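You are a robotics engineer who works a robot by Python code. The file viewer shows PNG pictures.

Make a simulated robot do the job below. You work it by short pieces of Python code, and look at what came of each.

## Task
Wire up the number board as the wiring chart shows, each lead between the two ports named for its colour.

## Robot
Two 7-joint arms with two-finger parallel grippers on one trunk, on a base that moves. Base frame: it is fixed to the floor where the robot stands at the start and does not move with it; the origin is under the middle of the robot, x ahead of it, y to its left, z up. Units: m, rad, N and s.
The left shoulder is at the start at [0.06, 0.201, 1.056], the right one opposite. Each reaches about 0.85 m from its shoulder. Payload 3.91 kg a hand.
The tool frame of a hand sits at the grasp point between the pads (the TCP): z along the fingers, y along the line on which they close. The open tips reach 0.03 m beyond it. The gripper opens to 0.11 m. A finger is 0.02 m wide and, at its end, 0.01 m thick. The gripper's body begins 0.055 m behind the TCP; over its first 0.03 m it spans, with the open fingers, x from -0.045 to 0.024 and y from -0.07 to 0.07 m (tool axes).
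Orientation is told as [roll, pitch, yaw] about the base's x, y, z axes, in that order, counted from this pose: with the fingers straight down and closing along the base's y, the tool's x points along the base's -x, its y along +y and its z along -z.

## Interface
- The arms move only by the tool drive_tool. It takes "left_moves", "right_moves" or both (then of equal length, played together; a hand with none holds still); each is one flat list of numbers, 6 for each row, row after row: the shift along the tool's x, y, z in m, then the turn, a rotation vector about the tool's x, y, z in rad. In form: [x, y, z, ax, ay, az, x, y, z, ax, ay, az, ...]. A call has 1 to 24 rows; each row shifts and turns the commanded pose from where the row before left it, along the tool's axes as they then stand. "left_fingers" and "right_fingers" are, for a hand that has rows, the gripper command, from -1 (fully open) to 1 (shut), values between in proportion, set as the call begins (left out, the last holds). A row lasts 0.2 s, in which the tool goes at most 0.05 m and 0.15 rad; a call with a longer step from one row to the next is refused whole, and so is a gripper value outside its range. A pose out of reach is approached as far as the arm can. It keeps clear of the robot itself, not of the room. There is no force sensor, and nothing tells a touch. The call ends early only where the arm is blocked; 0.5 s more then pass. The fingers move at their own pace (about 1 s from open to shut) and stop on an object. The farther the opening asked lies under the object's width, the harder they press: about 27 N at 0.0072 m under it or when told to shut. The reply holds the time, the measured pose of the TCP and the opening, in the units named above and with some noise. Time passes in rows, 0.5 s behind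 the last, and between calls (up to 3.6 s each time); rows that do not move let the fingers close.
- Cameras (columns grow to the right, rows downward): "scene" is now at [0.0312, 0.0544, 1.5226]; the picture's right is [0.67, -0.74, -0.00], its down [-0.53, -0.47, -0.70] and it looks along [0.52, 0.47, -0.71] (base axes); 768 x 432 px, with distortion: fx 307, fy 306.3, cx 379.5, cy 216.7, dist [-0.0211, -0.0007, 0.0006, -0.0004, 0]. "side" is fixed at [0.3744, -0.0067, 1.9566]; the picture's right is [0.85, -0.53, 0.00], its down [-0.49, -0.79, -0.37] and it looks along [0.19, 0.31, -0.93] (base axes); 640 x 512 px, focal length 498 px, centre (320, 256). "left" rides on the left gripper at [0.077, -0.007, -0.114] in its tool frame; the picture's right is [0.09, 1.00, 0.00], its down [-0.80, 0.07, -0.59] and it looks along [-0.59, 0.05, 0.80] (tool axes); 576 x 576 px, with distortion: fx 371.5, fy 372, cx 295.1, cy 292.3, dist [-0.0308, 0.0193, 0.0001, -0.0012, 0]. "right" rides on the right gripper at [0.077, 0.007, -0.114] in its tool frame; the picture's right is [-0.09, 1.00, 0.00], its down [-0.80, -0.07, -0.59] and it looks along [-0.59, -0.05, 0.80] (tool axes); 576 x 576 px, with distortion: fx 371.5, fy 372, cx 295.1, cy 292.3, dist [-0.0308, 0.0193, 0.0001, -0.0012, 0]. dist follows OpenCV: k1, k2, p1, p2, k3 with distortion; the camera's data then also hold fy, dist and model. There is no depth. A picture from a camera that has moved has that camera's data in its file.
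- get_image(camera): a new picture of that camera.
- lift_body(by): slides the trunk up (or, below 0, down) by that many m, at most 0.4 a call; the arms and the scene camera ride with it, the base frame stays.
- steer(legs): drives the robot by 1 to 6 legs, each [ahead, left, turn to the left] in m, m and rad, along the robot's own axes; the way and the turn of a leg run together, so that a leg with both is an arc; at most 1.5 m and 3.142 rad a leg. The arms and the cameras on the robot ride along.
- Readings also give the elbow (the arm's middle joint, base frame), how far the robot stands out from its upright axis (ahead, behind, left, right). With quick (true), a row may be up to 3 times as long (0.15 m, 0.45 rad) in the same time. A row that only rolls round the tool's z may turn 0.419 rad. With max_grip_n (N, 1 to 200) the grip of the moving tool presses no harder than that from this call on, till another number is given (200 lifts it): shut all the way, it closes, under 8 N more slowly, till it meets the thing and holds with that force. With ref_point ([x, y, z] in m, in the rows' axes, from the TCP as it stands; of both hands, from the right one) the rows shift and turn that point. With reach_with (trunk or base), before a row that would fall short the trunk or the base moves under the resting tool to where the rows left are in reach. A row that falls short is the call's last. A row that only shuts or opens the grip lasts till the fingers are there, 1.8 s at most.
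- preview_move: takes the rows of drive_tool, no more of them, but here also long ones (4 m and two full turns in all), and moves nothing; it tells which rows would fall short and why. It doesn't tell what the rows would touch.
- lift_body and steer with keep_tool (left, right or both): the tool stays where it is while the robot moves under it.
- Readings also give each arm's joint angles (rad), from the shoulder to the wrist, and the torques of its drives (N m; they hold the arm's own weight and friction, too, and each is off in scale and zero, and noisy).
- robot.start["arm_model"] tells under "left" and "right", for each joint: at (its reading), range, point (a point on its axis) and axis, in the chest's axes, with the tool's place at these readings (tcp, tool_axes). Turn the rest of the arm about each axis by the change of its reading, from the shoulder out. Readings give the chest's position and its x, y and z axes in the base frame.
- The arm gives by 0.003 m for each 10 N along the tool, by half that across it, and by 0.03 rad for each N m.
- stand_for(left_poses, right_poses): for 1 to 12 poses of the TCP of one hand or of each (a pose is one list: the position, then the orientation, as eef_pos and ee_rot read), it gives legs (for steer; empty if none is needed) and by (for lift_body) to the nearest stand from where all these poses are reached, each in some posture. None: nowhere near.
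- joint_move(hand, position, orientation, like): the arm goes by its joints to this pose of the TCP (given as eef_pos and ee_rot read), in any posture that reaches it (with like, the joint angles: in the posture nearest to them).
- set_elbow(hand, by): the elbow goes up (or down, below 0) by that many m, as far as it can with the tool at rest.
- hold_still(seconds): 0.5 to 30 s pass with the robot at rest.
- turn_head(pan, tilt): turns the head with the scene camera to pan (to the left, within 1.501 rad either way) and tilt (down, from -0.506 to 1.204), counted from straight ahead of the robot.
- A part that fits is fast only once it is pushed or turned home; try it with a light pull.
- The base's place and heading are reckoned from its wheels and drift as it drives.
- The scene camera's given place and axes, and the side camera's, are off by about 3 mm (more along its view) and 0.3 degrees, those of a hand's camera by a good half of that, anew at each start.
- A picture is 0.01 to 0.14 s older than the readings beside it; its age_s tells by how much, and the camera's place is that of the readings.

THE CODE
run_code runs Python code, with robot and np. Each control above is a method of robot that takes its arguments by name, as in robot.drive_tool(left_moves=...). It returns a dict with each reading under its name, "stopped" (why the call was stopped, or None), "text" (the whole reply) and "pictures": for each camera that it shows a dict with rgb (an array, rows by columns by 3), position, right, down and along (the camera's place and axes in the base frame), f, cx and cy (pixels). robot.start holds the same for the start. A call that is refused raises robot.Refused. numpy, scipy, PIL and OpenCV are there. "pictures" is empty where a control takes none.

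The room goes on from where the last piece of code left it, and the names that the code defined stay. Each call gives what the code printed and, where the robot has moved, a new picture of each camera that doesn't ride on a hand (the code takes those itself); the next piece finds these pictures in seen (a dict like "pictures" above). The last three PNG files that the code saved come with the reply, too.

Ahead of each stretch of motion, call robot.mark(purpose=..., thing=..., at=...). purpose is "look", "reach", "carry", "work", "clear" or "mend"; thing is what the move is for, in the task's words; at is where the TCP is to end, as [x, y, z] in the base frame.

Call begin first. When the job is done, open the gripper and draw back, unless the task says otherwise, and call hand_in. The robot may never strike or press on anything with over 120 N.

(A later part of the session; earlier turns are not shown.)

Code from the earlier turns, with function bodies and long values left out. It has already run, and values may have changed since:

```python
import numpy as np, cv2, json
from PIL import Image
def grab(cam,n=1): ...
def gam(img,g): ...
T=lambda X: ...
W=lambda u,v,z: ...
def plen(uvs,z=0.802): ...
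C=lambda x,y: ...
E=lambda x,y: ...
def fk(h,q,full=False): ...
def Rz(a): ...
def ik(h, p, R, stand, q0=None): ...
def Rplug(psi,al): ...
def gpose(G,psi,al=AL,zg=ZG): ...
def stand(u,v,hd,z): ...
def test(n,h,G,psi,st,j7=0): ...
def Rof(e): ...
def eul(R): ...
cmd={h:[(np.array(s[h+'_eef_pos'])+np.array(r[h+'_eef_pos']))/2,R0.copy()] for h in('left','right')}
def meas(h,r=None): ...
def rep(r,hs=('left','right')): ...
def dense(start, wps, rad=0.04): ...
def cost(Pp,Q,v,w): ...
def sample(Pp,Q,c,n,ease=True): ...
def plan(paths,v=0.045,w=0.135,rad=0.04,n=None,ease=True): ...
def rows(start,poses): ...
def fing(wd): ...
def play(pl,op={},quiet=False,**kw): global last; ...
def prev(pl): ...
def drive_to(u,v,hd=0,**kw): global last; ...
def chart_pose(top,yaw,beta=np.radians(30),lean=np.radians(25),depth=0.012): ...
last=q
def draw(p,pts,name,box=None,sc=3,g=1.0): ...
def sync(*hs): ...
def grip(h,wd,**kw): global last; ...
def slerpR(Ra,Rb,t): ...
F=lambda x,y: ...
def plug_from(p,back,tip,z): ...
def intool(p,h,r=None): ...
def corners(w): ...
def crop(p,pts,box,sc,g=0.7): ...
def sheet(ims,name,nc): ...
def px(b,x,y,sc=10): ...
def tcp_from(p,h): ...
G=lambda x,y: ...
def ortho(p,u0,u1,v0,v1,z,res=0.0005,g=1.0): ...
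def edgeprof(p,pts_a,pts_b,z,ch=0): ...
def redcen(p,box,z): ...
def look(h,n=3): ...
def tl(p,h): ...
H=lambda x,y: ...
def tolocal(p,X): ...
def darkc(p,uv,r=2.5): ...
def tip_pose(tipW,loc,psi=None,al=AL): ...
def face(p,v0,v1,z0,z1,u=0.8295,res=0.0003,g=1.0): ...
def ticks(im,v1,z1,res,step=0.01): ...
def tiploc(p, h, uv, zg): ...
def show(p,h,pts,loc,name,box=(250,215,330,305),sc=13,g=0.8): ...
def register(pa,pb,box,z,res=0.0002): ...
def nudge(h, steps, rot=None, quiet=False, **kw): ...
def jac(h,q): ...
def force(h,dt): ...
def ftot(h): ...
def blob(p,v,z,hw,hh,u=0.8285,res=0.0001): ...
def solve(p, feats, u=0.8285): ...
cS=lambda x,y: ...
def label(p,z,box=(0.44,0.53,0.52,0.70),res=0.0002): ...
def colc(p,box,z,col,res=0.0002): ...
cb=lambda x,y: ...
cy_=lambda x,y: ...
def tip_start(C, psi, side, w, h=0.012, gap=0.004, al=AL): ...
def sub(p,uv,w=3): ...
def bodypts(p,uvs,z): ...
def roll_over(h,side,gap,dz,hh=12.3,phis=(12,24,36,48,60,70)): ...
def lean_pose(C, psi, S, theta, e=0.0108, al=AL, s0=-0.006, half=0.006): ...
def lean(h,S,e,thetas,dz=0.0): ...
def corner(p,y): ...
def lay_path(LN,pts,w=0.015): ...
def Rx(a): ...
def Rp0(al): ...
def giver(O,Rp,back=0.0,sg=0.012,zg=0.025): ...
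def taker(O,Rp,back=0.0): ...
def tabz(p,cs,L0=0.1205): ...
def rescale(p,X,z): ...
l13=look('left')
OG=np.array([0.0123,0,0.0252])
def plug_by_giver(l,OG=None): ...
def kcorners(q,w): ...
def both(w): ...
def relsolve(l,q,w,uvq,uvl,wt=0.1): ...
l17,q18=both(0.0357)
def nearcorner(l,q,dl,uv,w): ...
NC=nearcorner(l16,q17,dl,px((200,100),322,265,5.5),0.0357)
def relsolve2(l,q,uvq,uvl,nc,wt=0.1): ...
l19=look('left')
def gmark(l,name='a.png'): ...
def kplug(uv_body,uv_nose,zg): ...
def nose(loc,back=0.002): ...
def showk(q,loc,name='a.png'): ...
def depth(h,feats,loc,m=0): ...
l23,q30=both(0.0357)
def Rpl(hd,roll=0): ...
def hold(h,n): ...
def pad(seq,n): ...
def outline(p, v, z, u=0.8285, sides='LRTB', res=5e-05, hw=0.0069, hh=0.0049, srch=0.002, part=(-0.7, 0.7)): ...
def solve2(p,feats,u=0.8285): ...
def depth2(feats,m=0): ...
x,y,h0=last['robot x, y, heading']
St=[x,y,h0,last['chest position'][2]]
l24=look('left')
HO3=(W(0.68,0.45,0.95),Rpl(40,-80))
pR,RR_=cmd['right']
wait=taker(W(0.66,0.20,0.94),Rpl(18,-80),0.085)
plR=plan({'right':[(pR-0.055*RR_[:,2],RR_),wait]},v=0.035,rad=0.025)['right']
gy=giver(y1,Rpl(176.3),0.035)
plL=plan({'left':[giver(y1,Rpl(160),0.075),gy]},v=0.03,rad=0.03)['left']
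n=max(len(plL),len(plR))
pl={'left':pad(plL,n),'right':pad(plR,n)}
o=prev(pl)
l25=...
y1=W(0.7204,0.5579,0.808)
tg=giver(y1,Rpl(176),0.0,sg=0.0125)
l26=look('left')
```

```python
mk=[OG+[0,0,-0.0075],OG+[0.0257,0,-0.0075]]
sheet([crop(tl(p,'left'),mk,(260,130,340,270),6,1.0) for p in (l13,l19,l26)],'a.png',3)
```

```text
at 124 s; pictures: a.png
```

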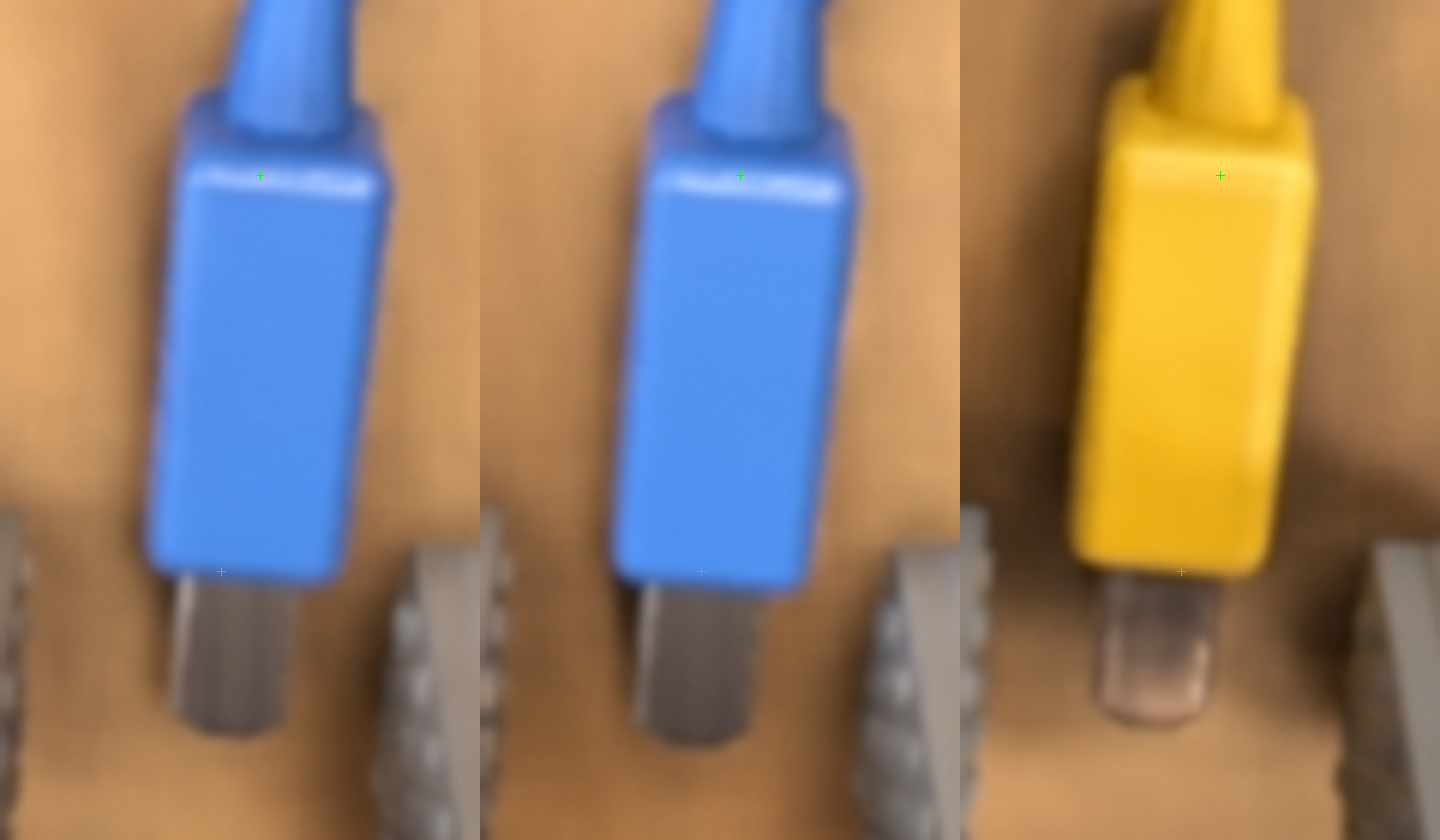

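```python
robot.mark(purpose='reach',thing='yellow lead',at=cmd['left'][0].tolist())
grip('left',0.0)
l27=look('left');gmark(l27)
wl=[giver(W(0.7225,0.556,0.85),Rpl(172,0),sg=0.0125),giver(W(0.715,0.535,0.90),Rpl(135,-20)),giver(W(0.70,0.49,0.94),Rpl(88,-50)),giver(*HO3,sg=0.0125)]
plL=plan({'left':wl},v=0.04,w=0.14,rad=0.03)['left']
plR=plan({'right':[taker(*HO3,0.085)]},v=0.04)['right']
n=min(24,len(plL)+2);print(len(plL),len(plR))
pl={'left':pad(plL,n),'right':hold('right',n-len(plR))+plR}
o=prev(pl)
```

```text
t 124.6 stopped None base [0.1543, 0.2391, 0.169] chest [0.1567, 0.2397, 1.0583]
left T [0.708  0.5571 0.8342] dev mm [ 0.1 -1.6  1.2] rot mrad [ 7. -0.  4.] w 0.0069 
   q [-0.332, 1.127, -1.112, 1.494, 0.799, 0.915, 2.243] tau [-5.44, -14.99, -4.35, -4.48, 0.15, 0.16, 0.02]
left cam tcp [0.7085 0.5579 0.8336] cam-cmd [ 0.6 -0.9  0.6] rot [ 5.9 -0.1  6. ]
22 8
24 rows: every row is in reach
at 125 s; pictures: scene, side, a.png
```

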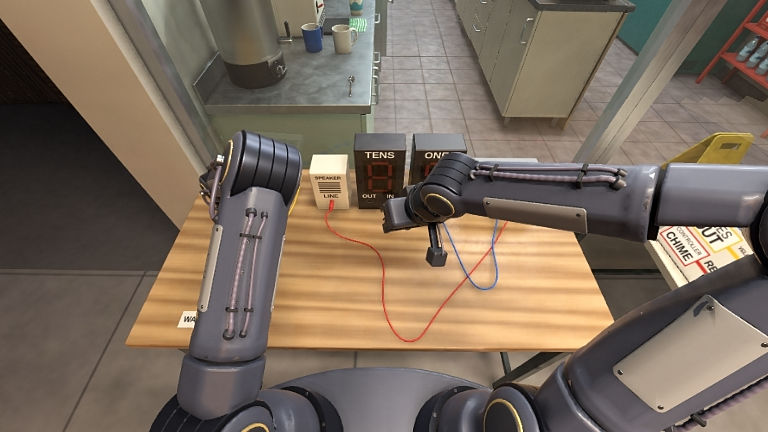

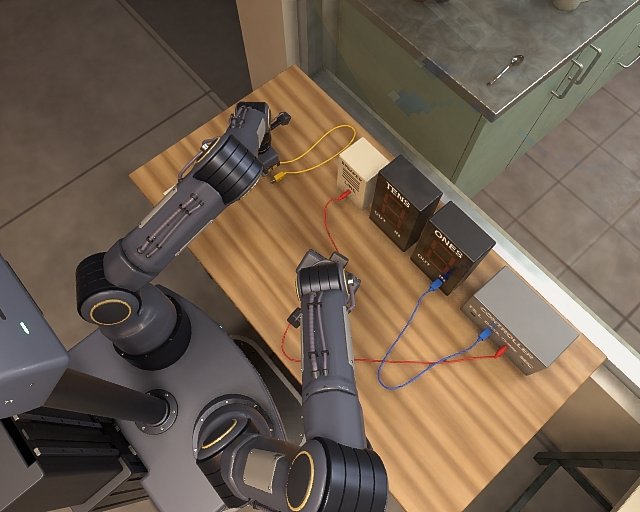

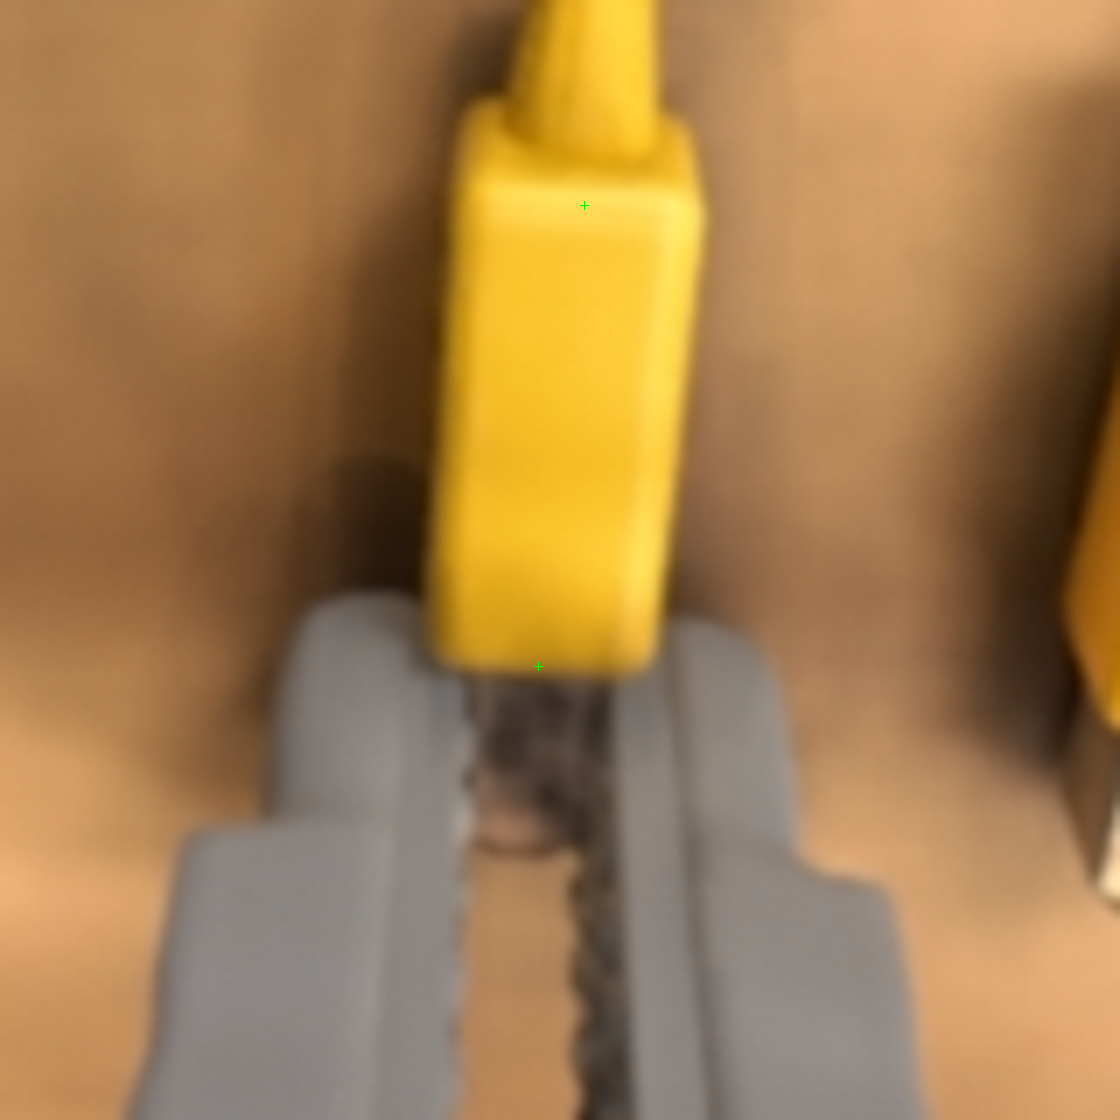

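```python
robot.mark(purpose='carry',thing='yellow lead',at=giver(*HO3,sg=0.0125)[0].tolist())
play(pl)
l28,q40=both(0.0357)
Image.fromarray(gam(q40['rgb'],0.7)).resize((1152,1152),Image.LANCZOS).save('b.png')
Image.fromarray(gam(l28['rgb'],0.8)).resize((1152,1152),Image.LANCZOS).save('c.png')
```

```text
t 130.4 stopped None base [0.1543, 0.2391, 0.169] chest [0.1567, 0.2415, 1.0572]
left T [0.674  0.4757 0.9535] dev mm [ 0.3 -1.2 -0.8] rot mrad [2. 0. 1.] w 0.0069 
   q [0.855, 0.646, 0.253, 1.937, -1.82, -1.023, 1.986] tau [-3.23, -14.17, 3.33, -2.7, 0.55, -0.95, 0.05]
right T [0.6448 0.4003 1.0448] dev mm [ 1.8  3.7 -2.8] rot mrad [-6.  1. -1.] w 0.0361 
   q [-0.37, 0.895, 0.702, 1.424, -0.859, 0.925, 0.634] tau [-4.55, -15.46, 4.55, -5.0, -0.14, -0.68, 0.04]
left cam tcp [0.6761 0.4747 0.9558] cam-cmd [ 2.3 -2.2  1.5] rot [ 0.2 -0.9 -0.8]
right cam tcp [0.647  0.3998 1.0442] cam-cmd [ 4.   3.2 -3.4] rot [-5.2  1.3 -2. ]
at 130 s; pictures: scene, side, a.png, b.png, c.png
```

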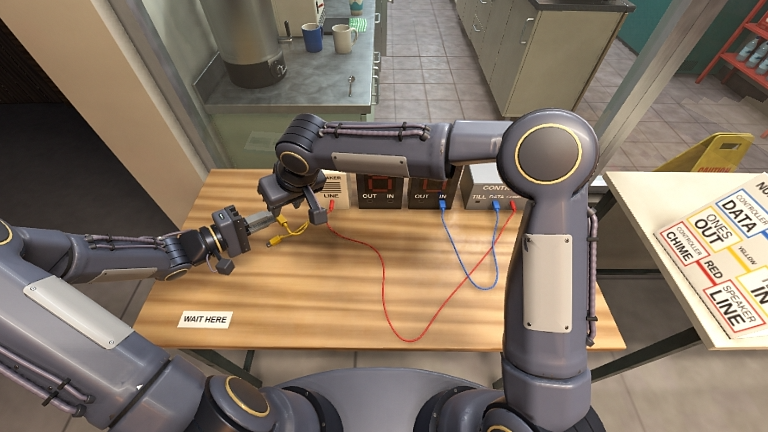

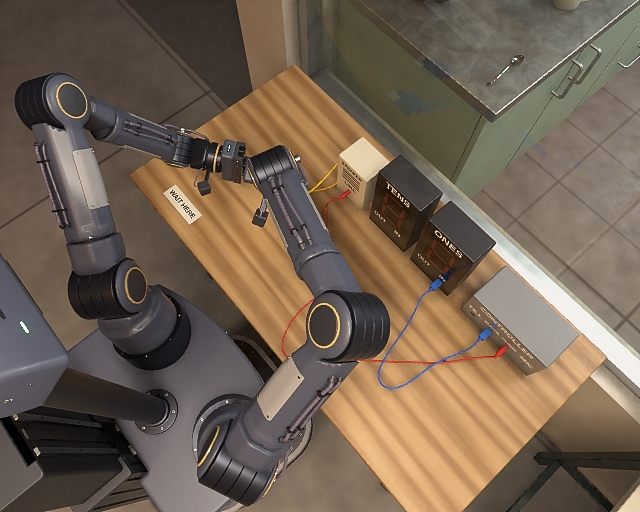

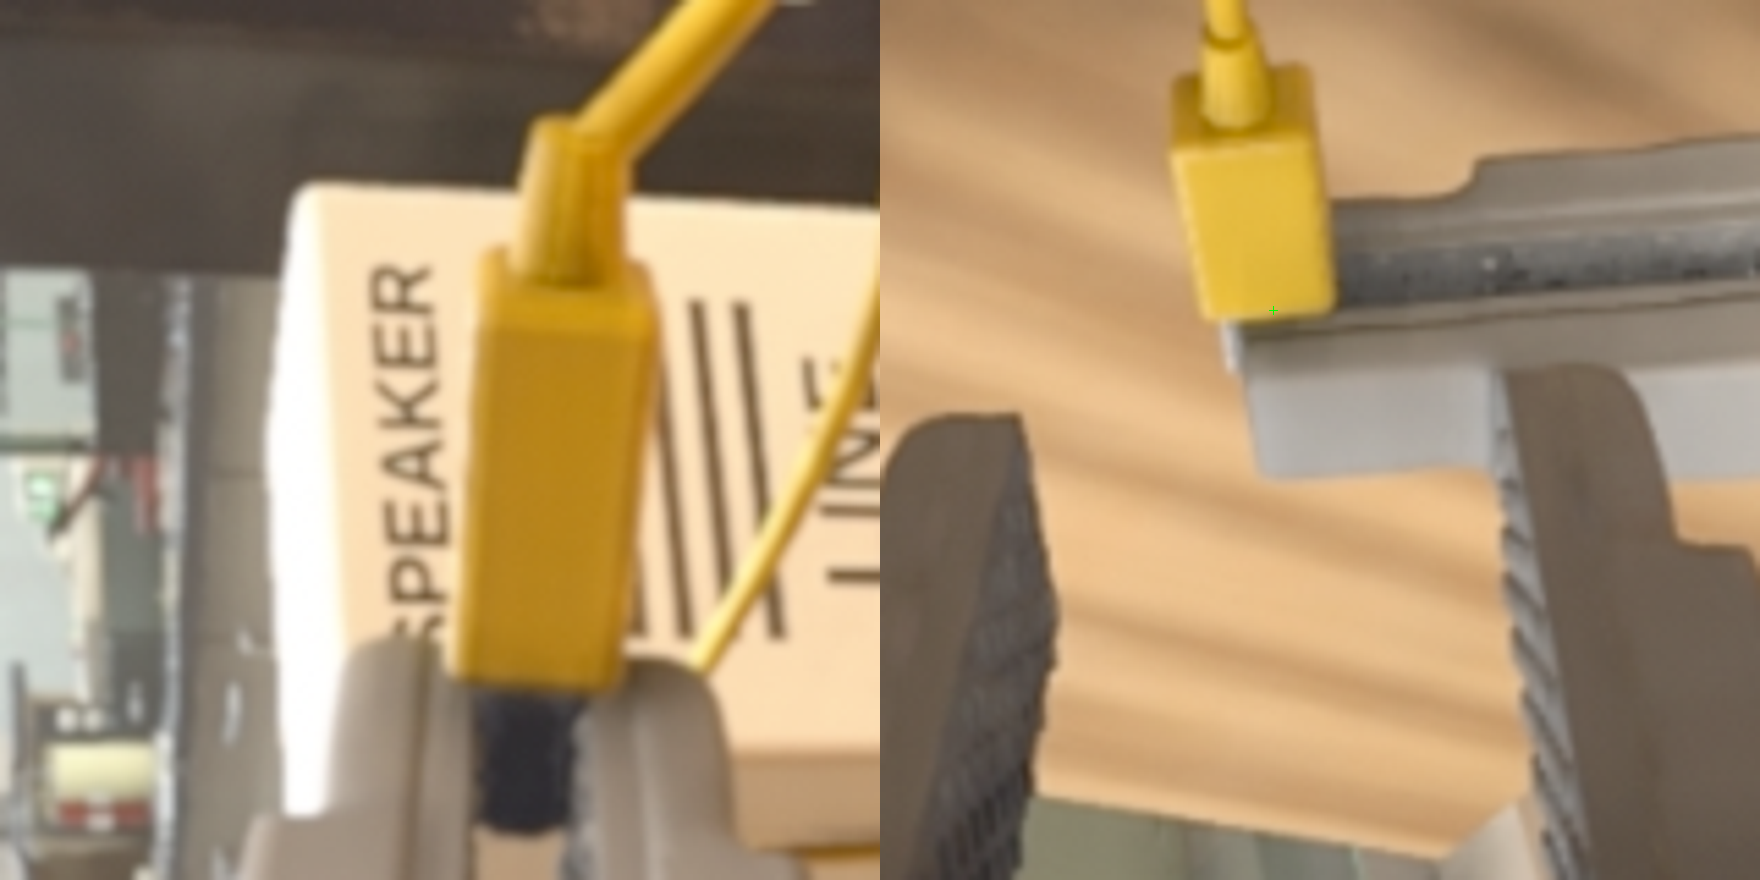

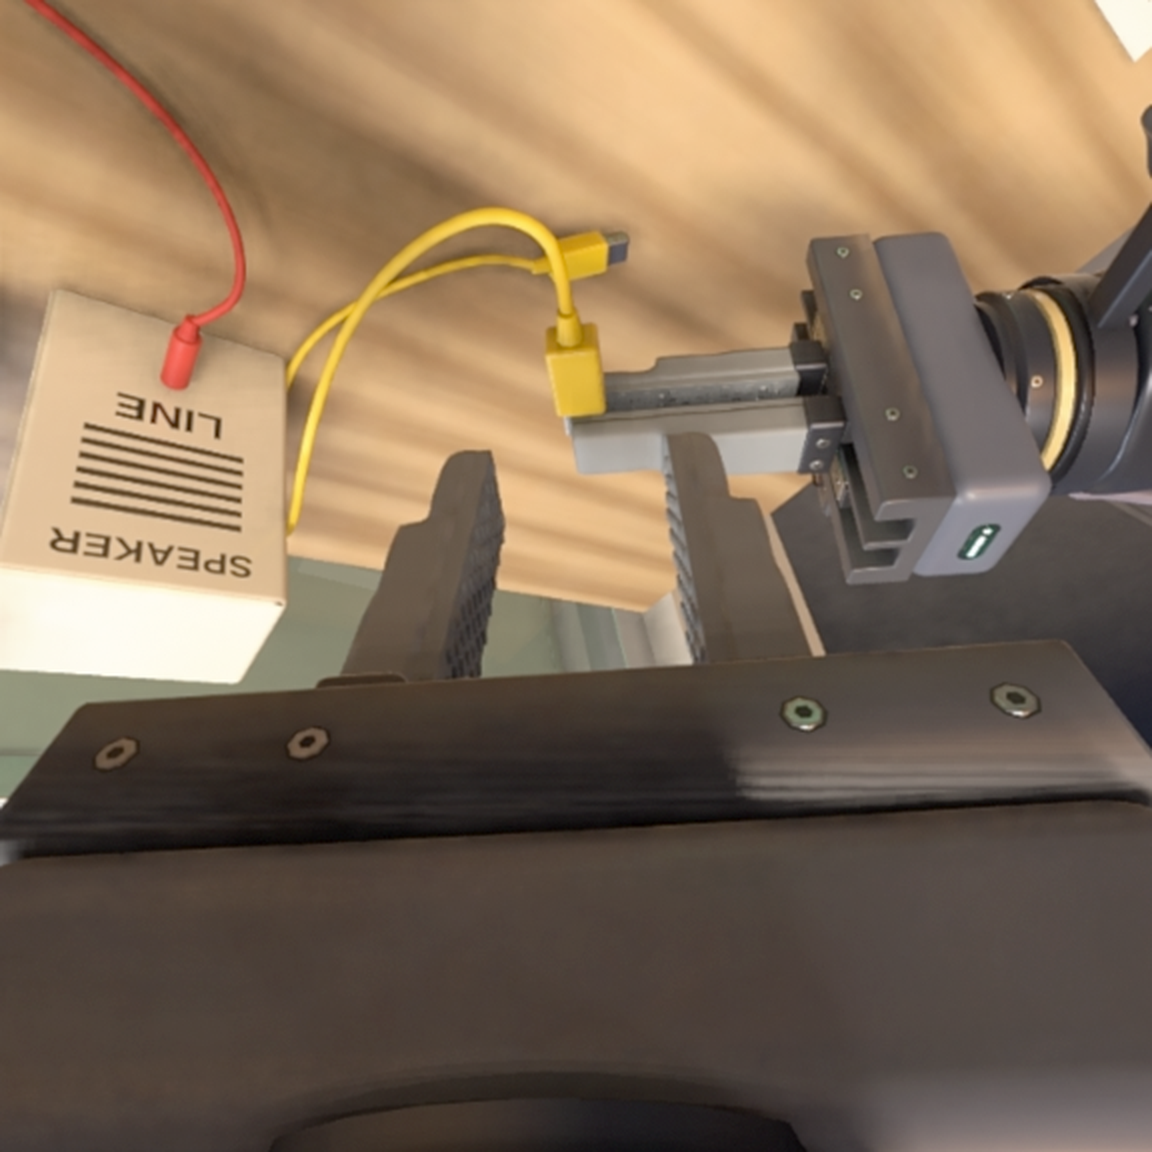

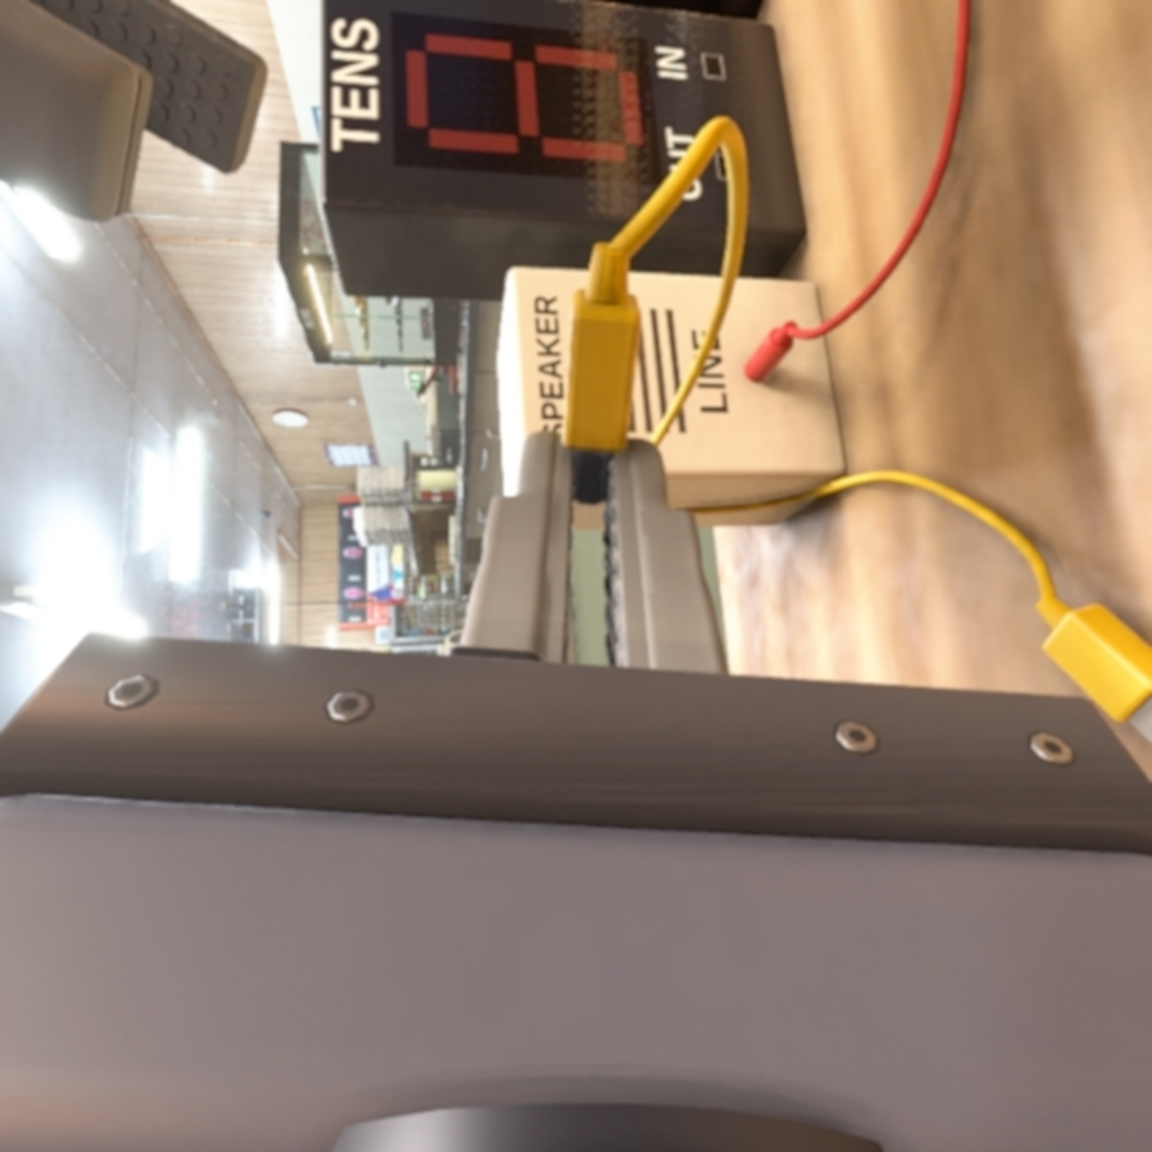

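```python
O,Rp=plug_by_giver(l28)
cmd['right']=[q40['tcp'],q40['R']]
robot.mark(purpose='reach',thing='yellow lead',at=taker(O,Rp)[0].tolist())
play(plan({'right':[taker(O,Rp,0.025)]},v=0.02))
l29,q41=both(0.0357)
print(NC)
```

```text
t 131.7 stopped None base [0.1543, 0.2391, 0.169] chest [0.1567, 0.2414, 1.0571]
right T [0.6526 0.4173 0.9958] dev mm [-6.3 -0.6  0.4] rot mrad [ 2. -7.  2.] w 0.0361 
   q [-0.384, 0.997, 0.656, 1.419, -0.941, 0.833, 0.679] tau [-5.35, -16.06, 4.55, -4.68, -0.16, -0.7, 0.1]
left cam tcp [0.6761 0.4746 0.9559] cam-cmd [ 2.3 -2.3  1.6] rot [ 0.2 -0.9 -0.8]
right cam tcp [0.6564 0.4162 0.9967] cam-cmd [-2.5 -1.7  1.3] rot [ 0.6 -6.7  1.4]
[0.0102 0.0249 0.0299]
at 132 s; pictures: scene, side, a.png
```

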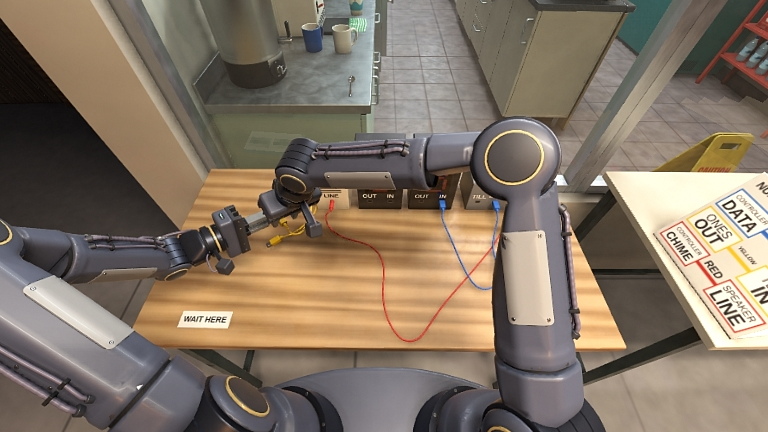

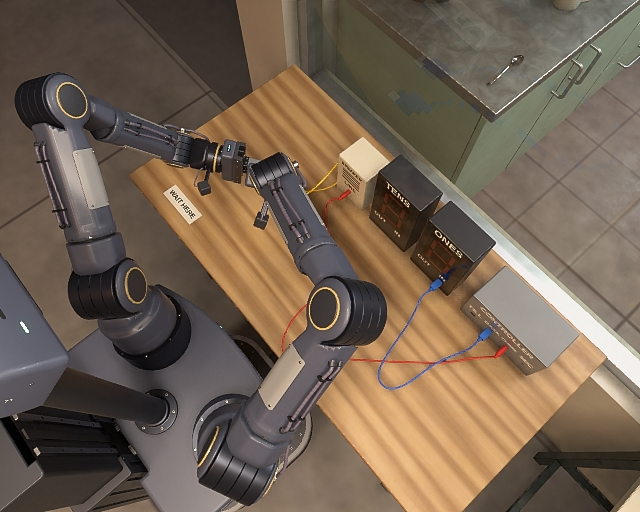

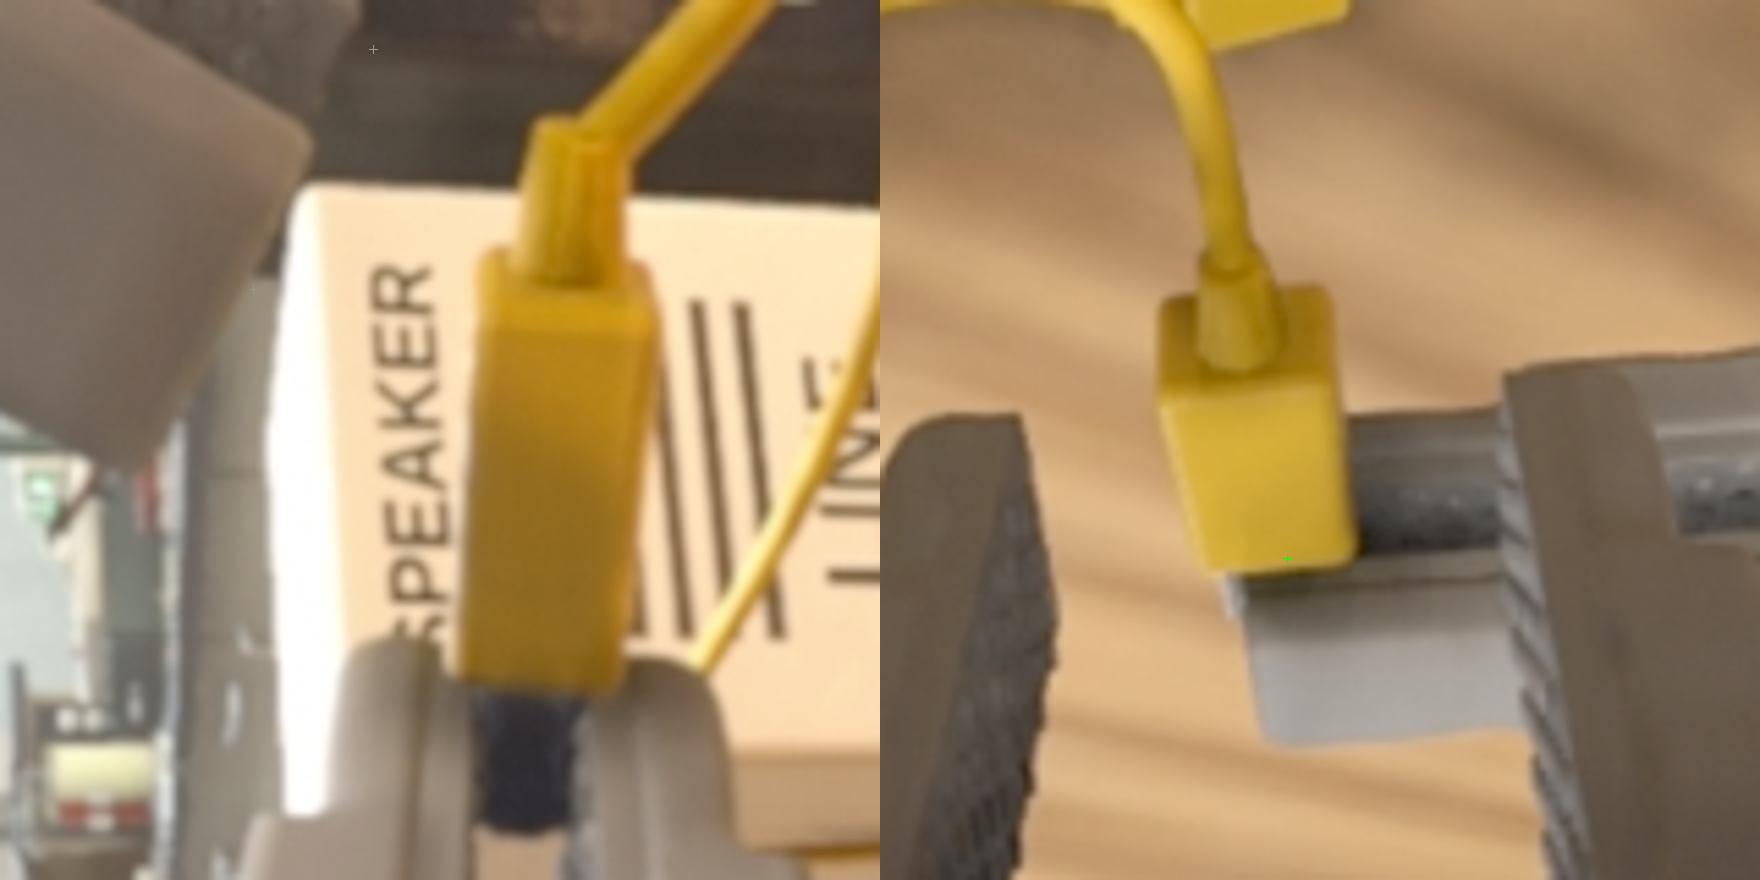

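```python
dl,Ok,Rk=relsolve2(l29,q41,px((220,150),403,569,5.5),px((200,100),320,139,5.5),NC)
O,Rp=plug_by_giver(l29)
cmd['right']=[q41['tcp']+dl,q41['R']]
if np.linalg.norm(dl)<0.006:
    play(plan({'right':[taker(O,Rp,0.0)]},v=0.01))
    l30,q42=both(0.0357)
```

```text
offset [-2.5226 -1.4654  0.671 ] res [ 0.1  0.3 -0.2 -0.2  0.1 -0.2  0.1] O in K [-0.0192 -0.0011  0.0604] zg 0.05145976863563526 s 0.021159607830899308 axis err mrad [ 2.222  -2.3127  4.7265]
t 133.1 stopped None base [0.1543, 0.2391, 0.169] chest [0.1567, 0.2415, 1.0571]
right T [0.6646 0.4303 0.9713] dev mm [ 0.1  2.7 -1.9] rot mrad [0. 5. 2.] w 0.0361 
   q [-0.401, 1.075, 0.628, 1.354, -0.951, 0.812, 0.665] tau [-5.43, -16.52, 4.72, -4.87, -0.17, -0.59, 0.04]
left cam tcp [0.676  0.4744 0.9556] cam-cmd [ 2.3 -2.4  1.3] rot [ 0.1 -0.8 -0.7]
right cam tcp [0.6673 0.4309 0.9712] cam-cmd [ 2.8  3.3 -2. ] rot [1.  4.5 1.4]
at 133 s; pictures: scene, side, a.png
```

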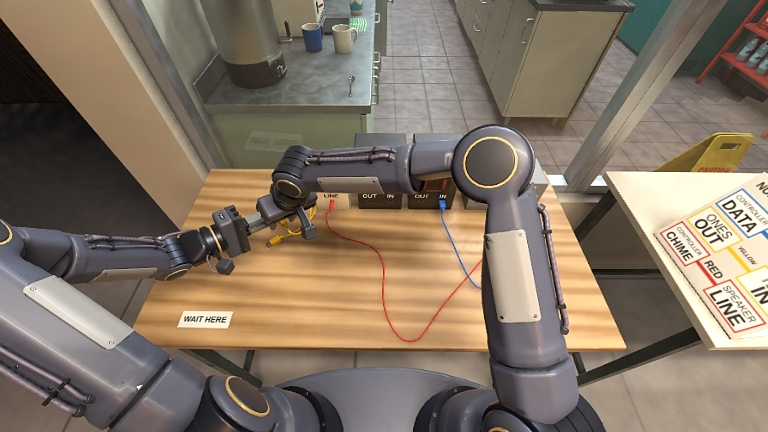

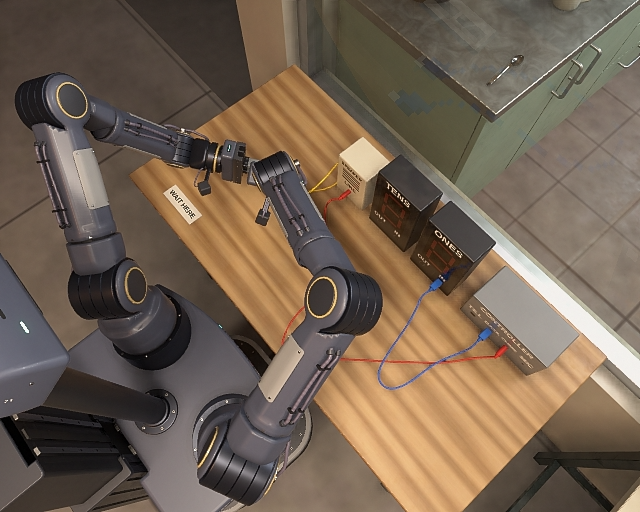

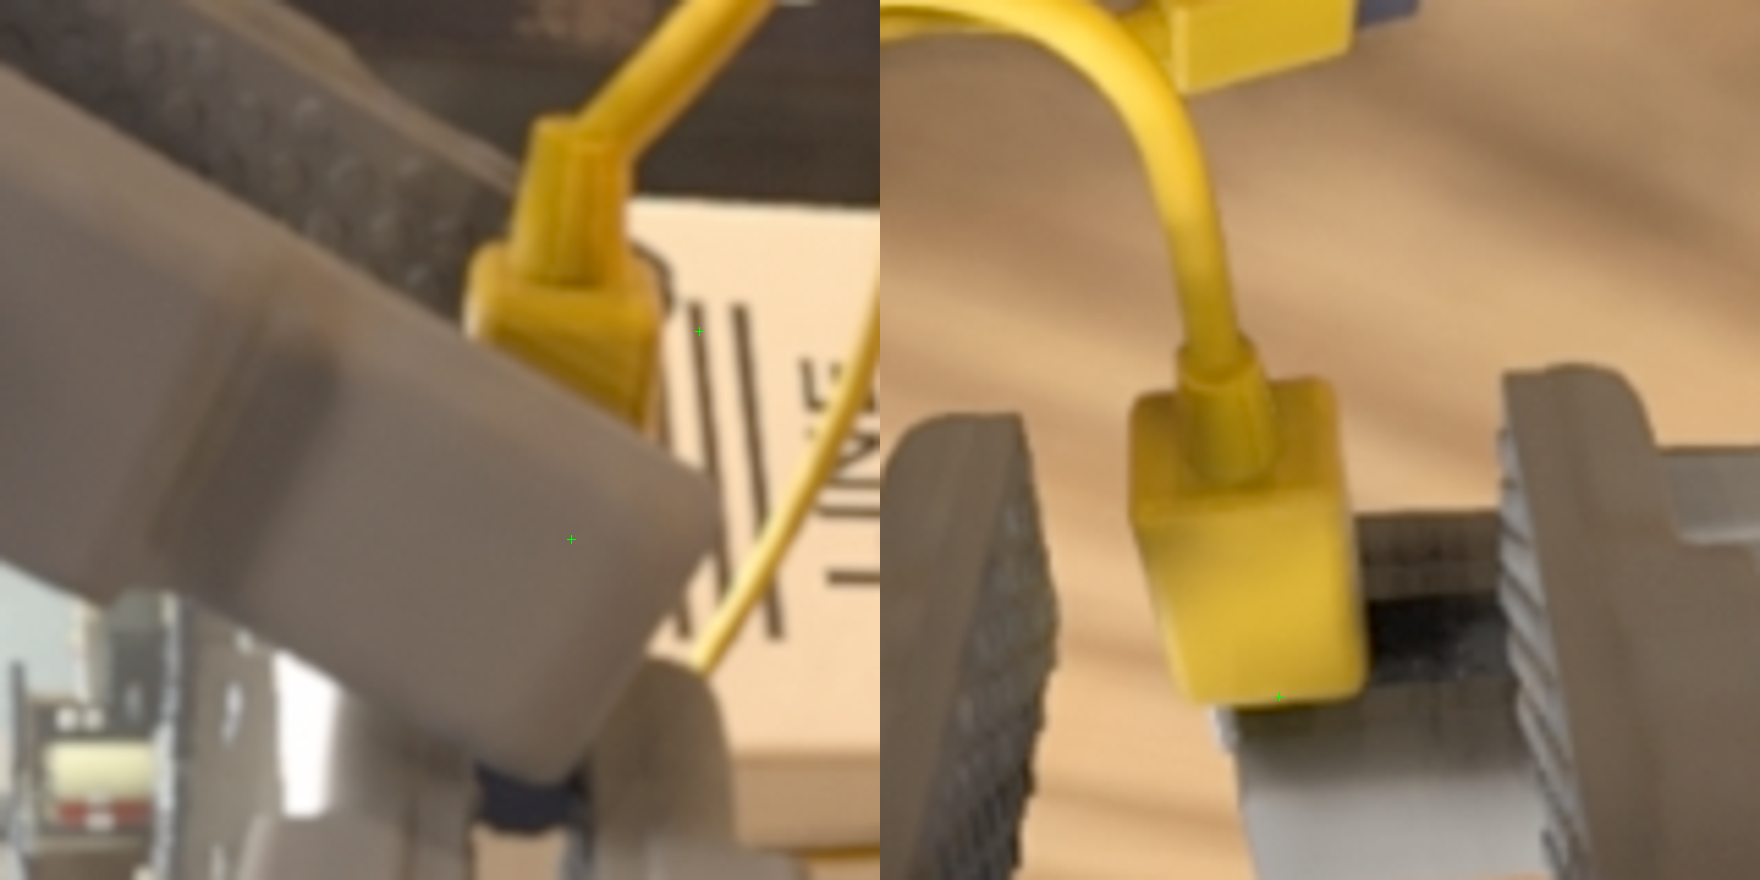

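```python
dl,Ok,Rk=relsolve2(l30,q42,px((220,150),397,702,5.5),px((200,100),735,492,5.5),NC)
mk=[]
sheet([crop(p,[],(200,100,360,260),3.6) for p in (l17,l23,l30)]+[crop(p,[],(220,150,380,310),3.6) for p in (q18,q30,q42)],'a.png',3)
```

```text
offset [-2.7441 -2.0881  1.5569] res [ 0.   0.1 -0.2 -0.3  0.2 -0.1  0.1] O in K [-0.0144 -0.0011  0.0305] zg 0.023815341657290153 s 0.015839571212078886 axis err mrad [-1.1932 -0.7895 -2.569 ]
at 133 s; pictures: a.png
```

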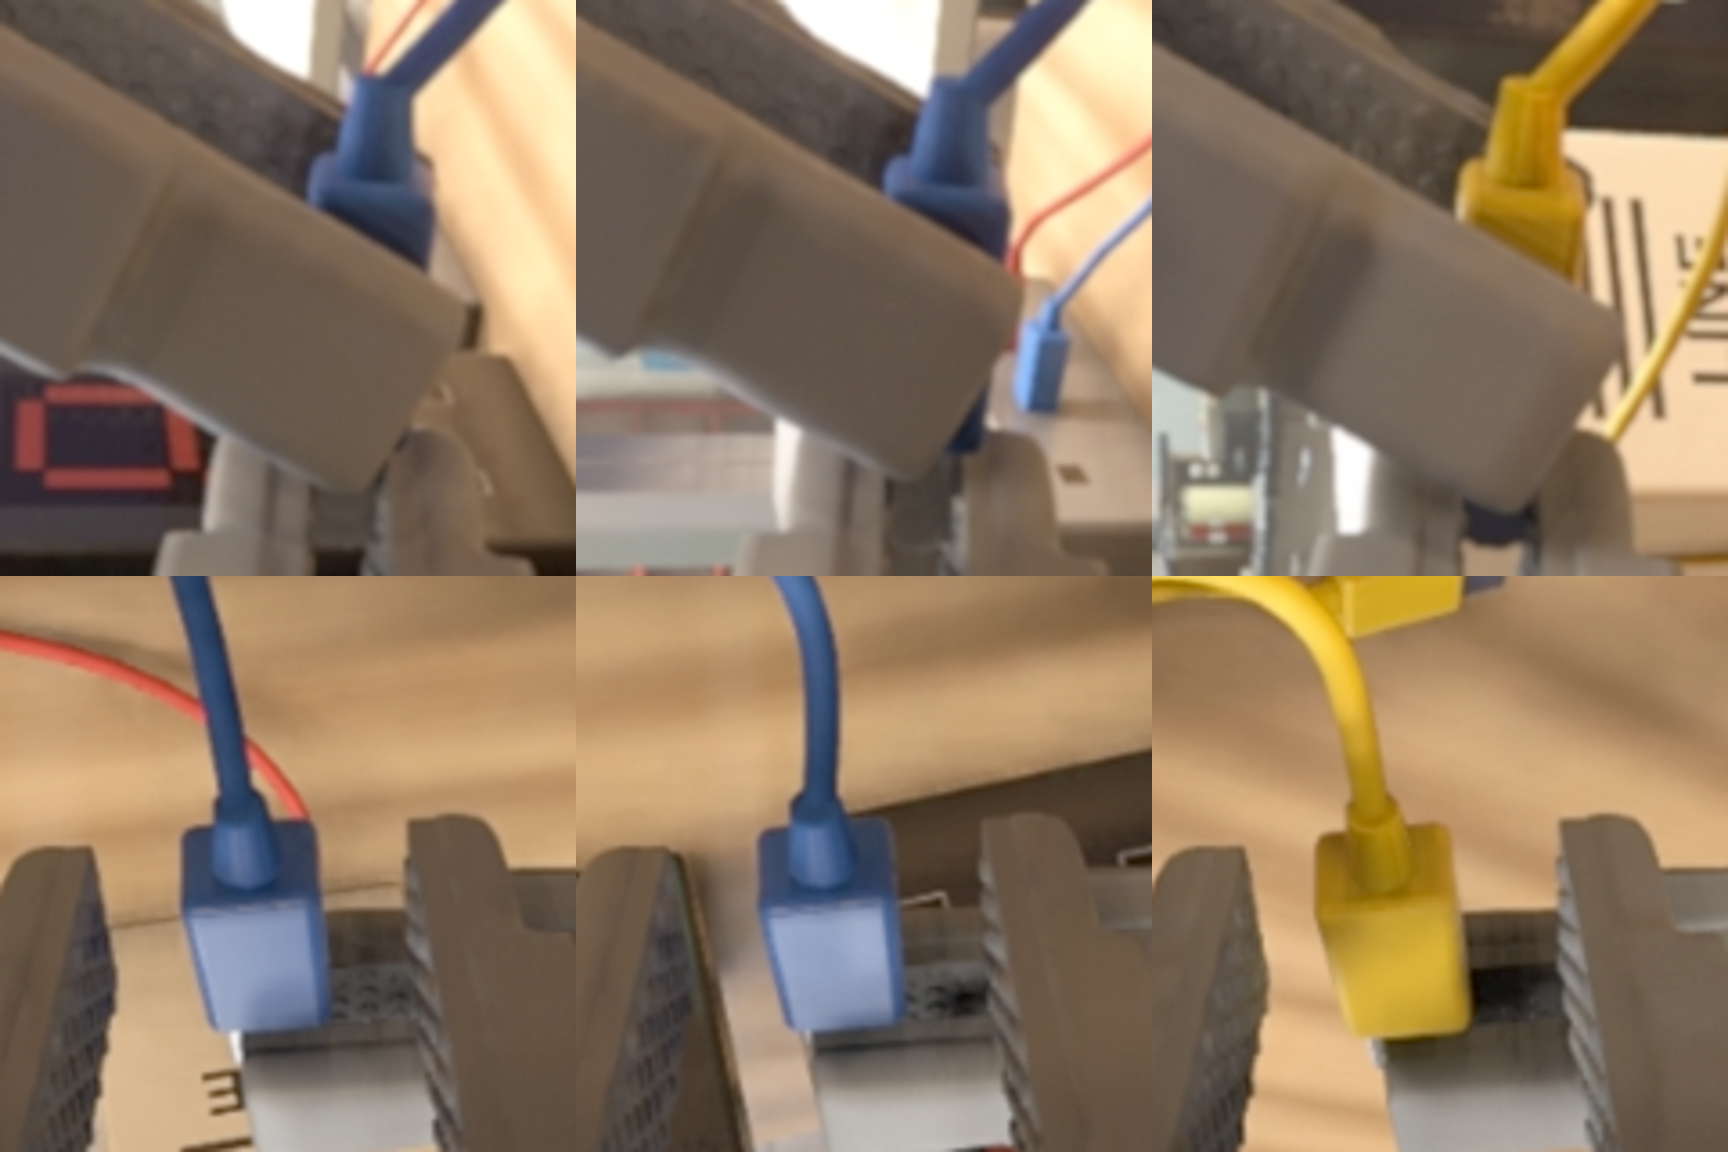

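```python
p,R=cmd['right'];p2=p+R@np.array([0,-0.0014,0])
play({'right':[(p2,R)]*4},op={'right':0.0})
print(last['right_grip_width'])
if 0.0135<last['right_grip_width']<0.0165:
    robot.mark(purpose='clear',thing='yellow lead',at=(cmd['left'][0]-0.05*cmd['left'][1][:,2]).tolist())
    l31,q43=both(0.0149)
    grip('left',0.026)
    q44=look('right');l32=look('left')
    sheet([crop(q43,[],(255,200,335,300),9),crop(q44,[],(255,200,335,300),9)],'b.png',2)
    Image.fromarray(gam(q44['rgb'],0.7)).resize((1152,1152),Image.LANCZOS).save('c.png')
```

```text
t 134.0 stopped None base [0.1543, 0.2391, 0.169] chest [0.1567, 0.2415, 1.0571]
right T [0.6637 0.4297 0.971 ] dev mm [-1.7  3.1 -2. ] rot mrad [-1.  4. -1.] w 0.0153 
   q [-0.401, 1.075, 0.628, 1.354, -0.953, 0.812, 0.665] tau [-6.59, -16.06, 5.27, -4.27, -0.08, -1.04, 0.1]
0.0153
left cam tcp [0.6757 0.4748 0.956 ] cam-cmd [ 1.9 -2.1  1.6] rot [ 0.1 -0.5 -1.4]
right cam tcp [0.6677 0.4302 0.9706] cam-cmd [ 2.3  3.7 -2.4] rot [-0.6  4.7  0.3]
t 134.8 stopped None base [0.1543, 0.2391, 0.169] chest [0.1568, 0.2415, 1.0571]
left T [0.6744 0.4742 0.9545] dev mm [ 0.7 -2.7  0.2] rot mrad [-1.  0. -1.] w 0.0261 
   q [0.853, 0.644, 0.253, 1.937, -1.82, -1.021, 1.99] tau [-3.39, -14.53, 3.38, -3.02, 0.58, -0.86, 0.08]
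right cam tcp [0.6671 0.4307 0.9709] cam-cmd [ 1.7  4.2 -2. ] rot [0.4 5.5 1.9]
left cam tcp [0.6764 0.474  0.9561] cam-cmd [ 2.7 -2.9  1.7] rot [-1.1  0.7 -1.9]
at 135 s; pictures: scene, side, a.png, b.png, c.png
```

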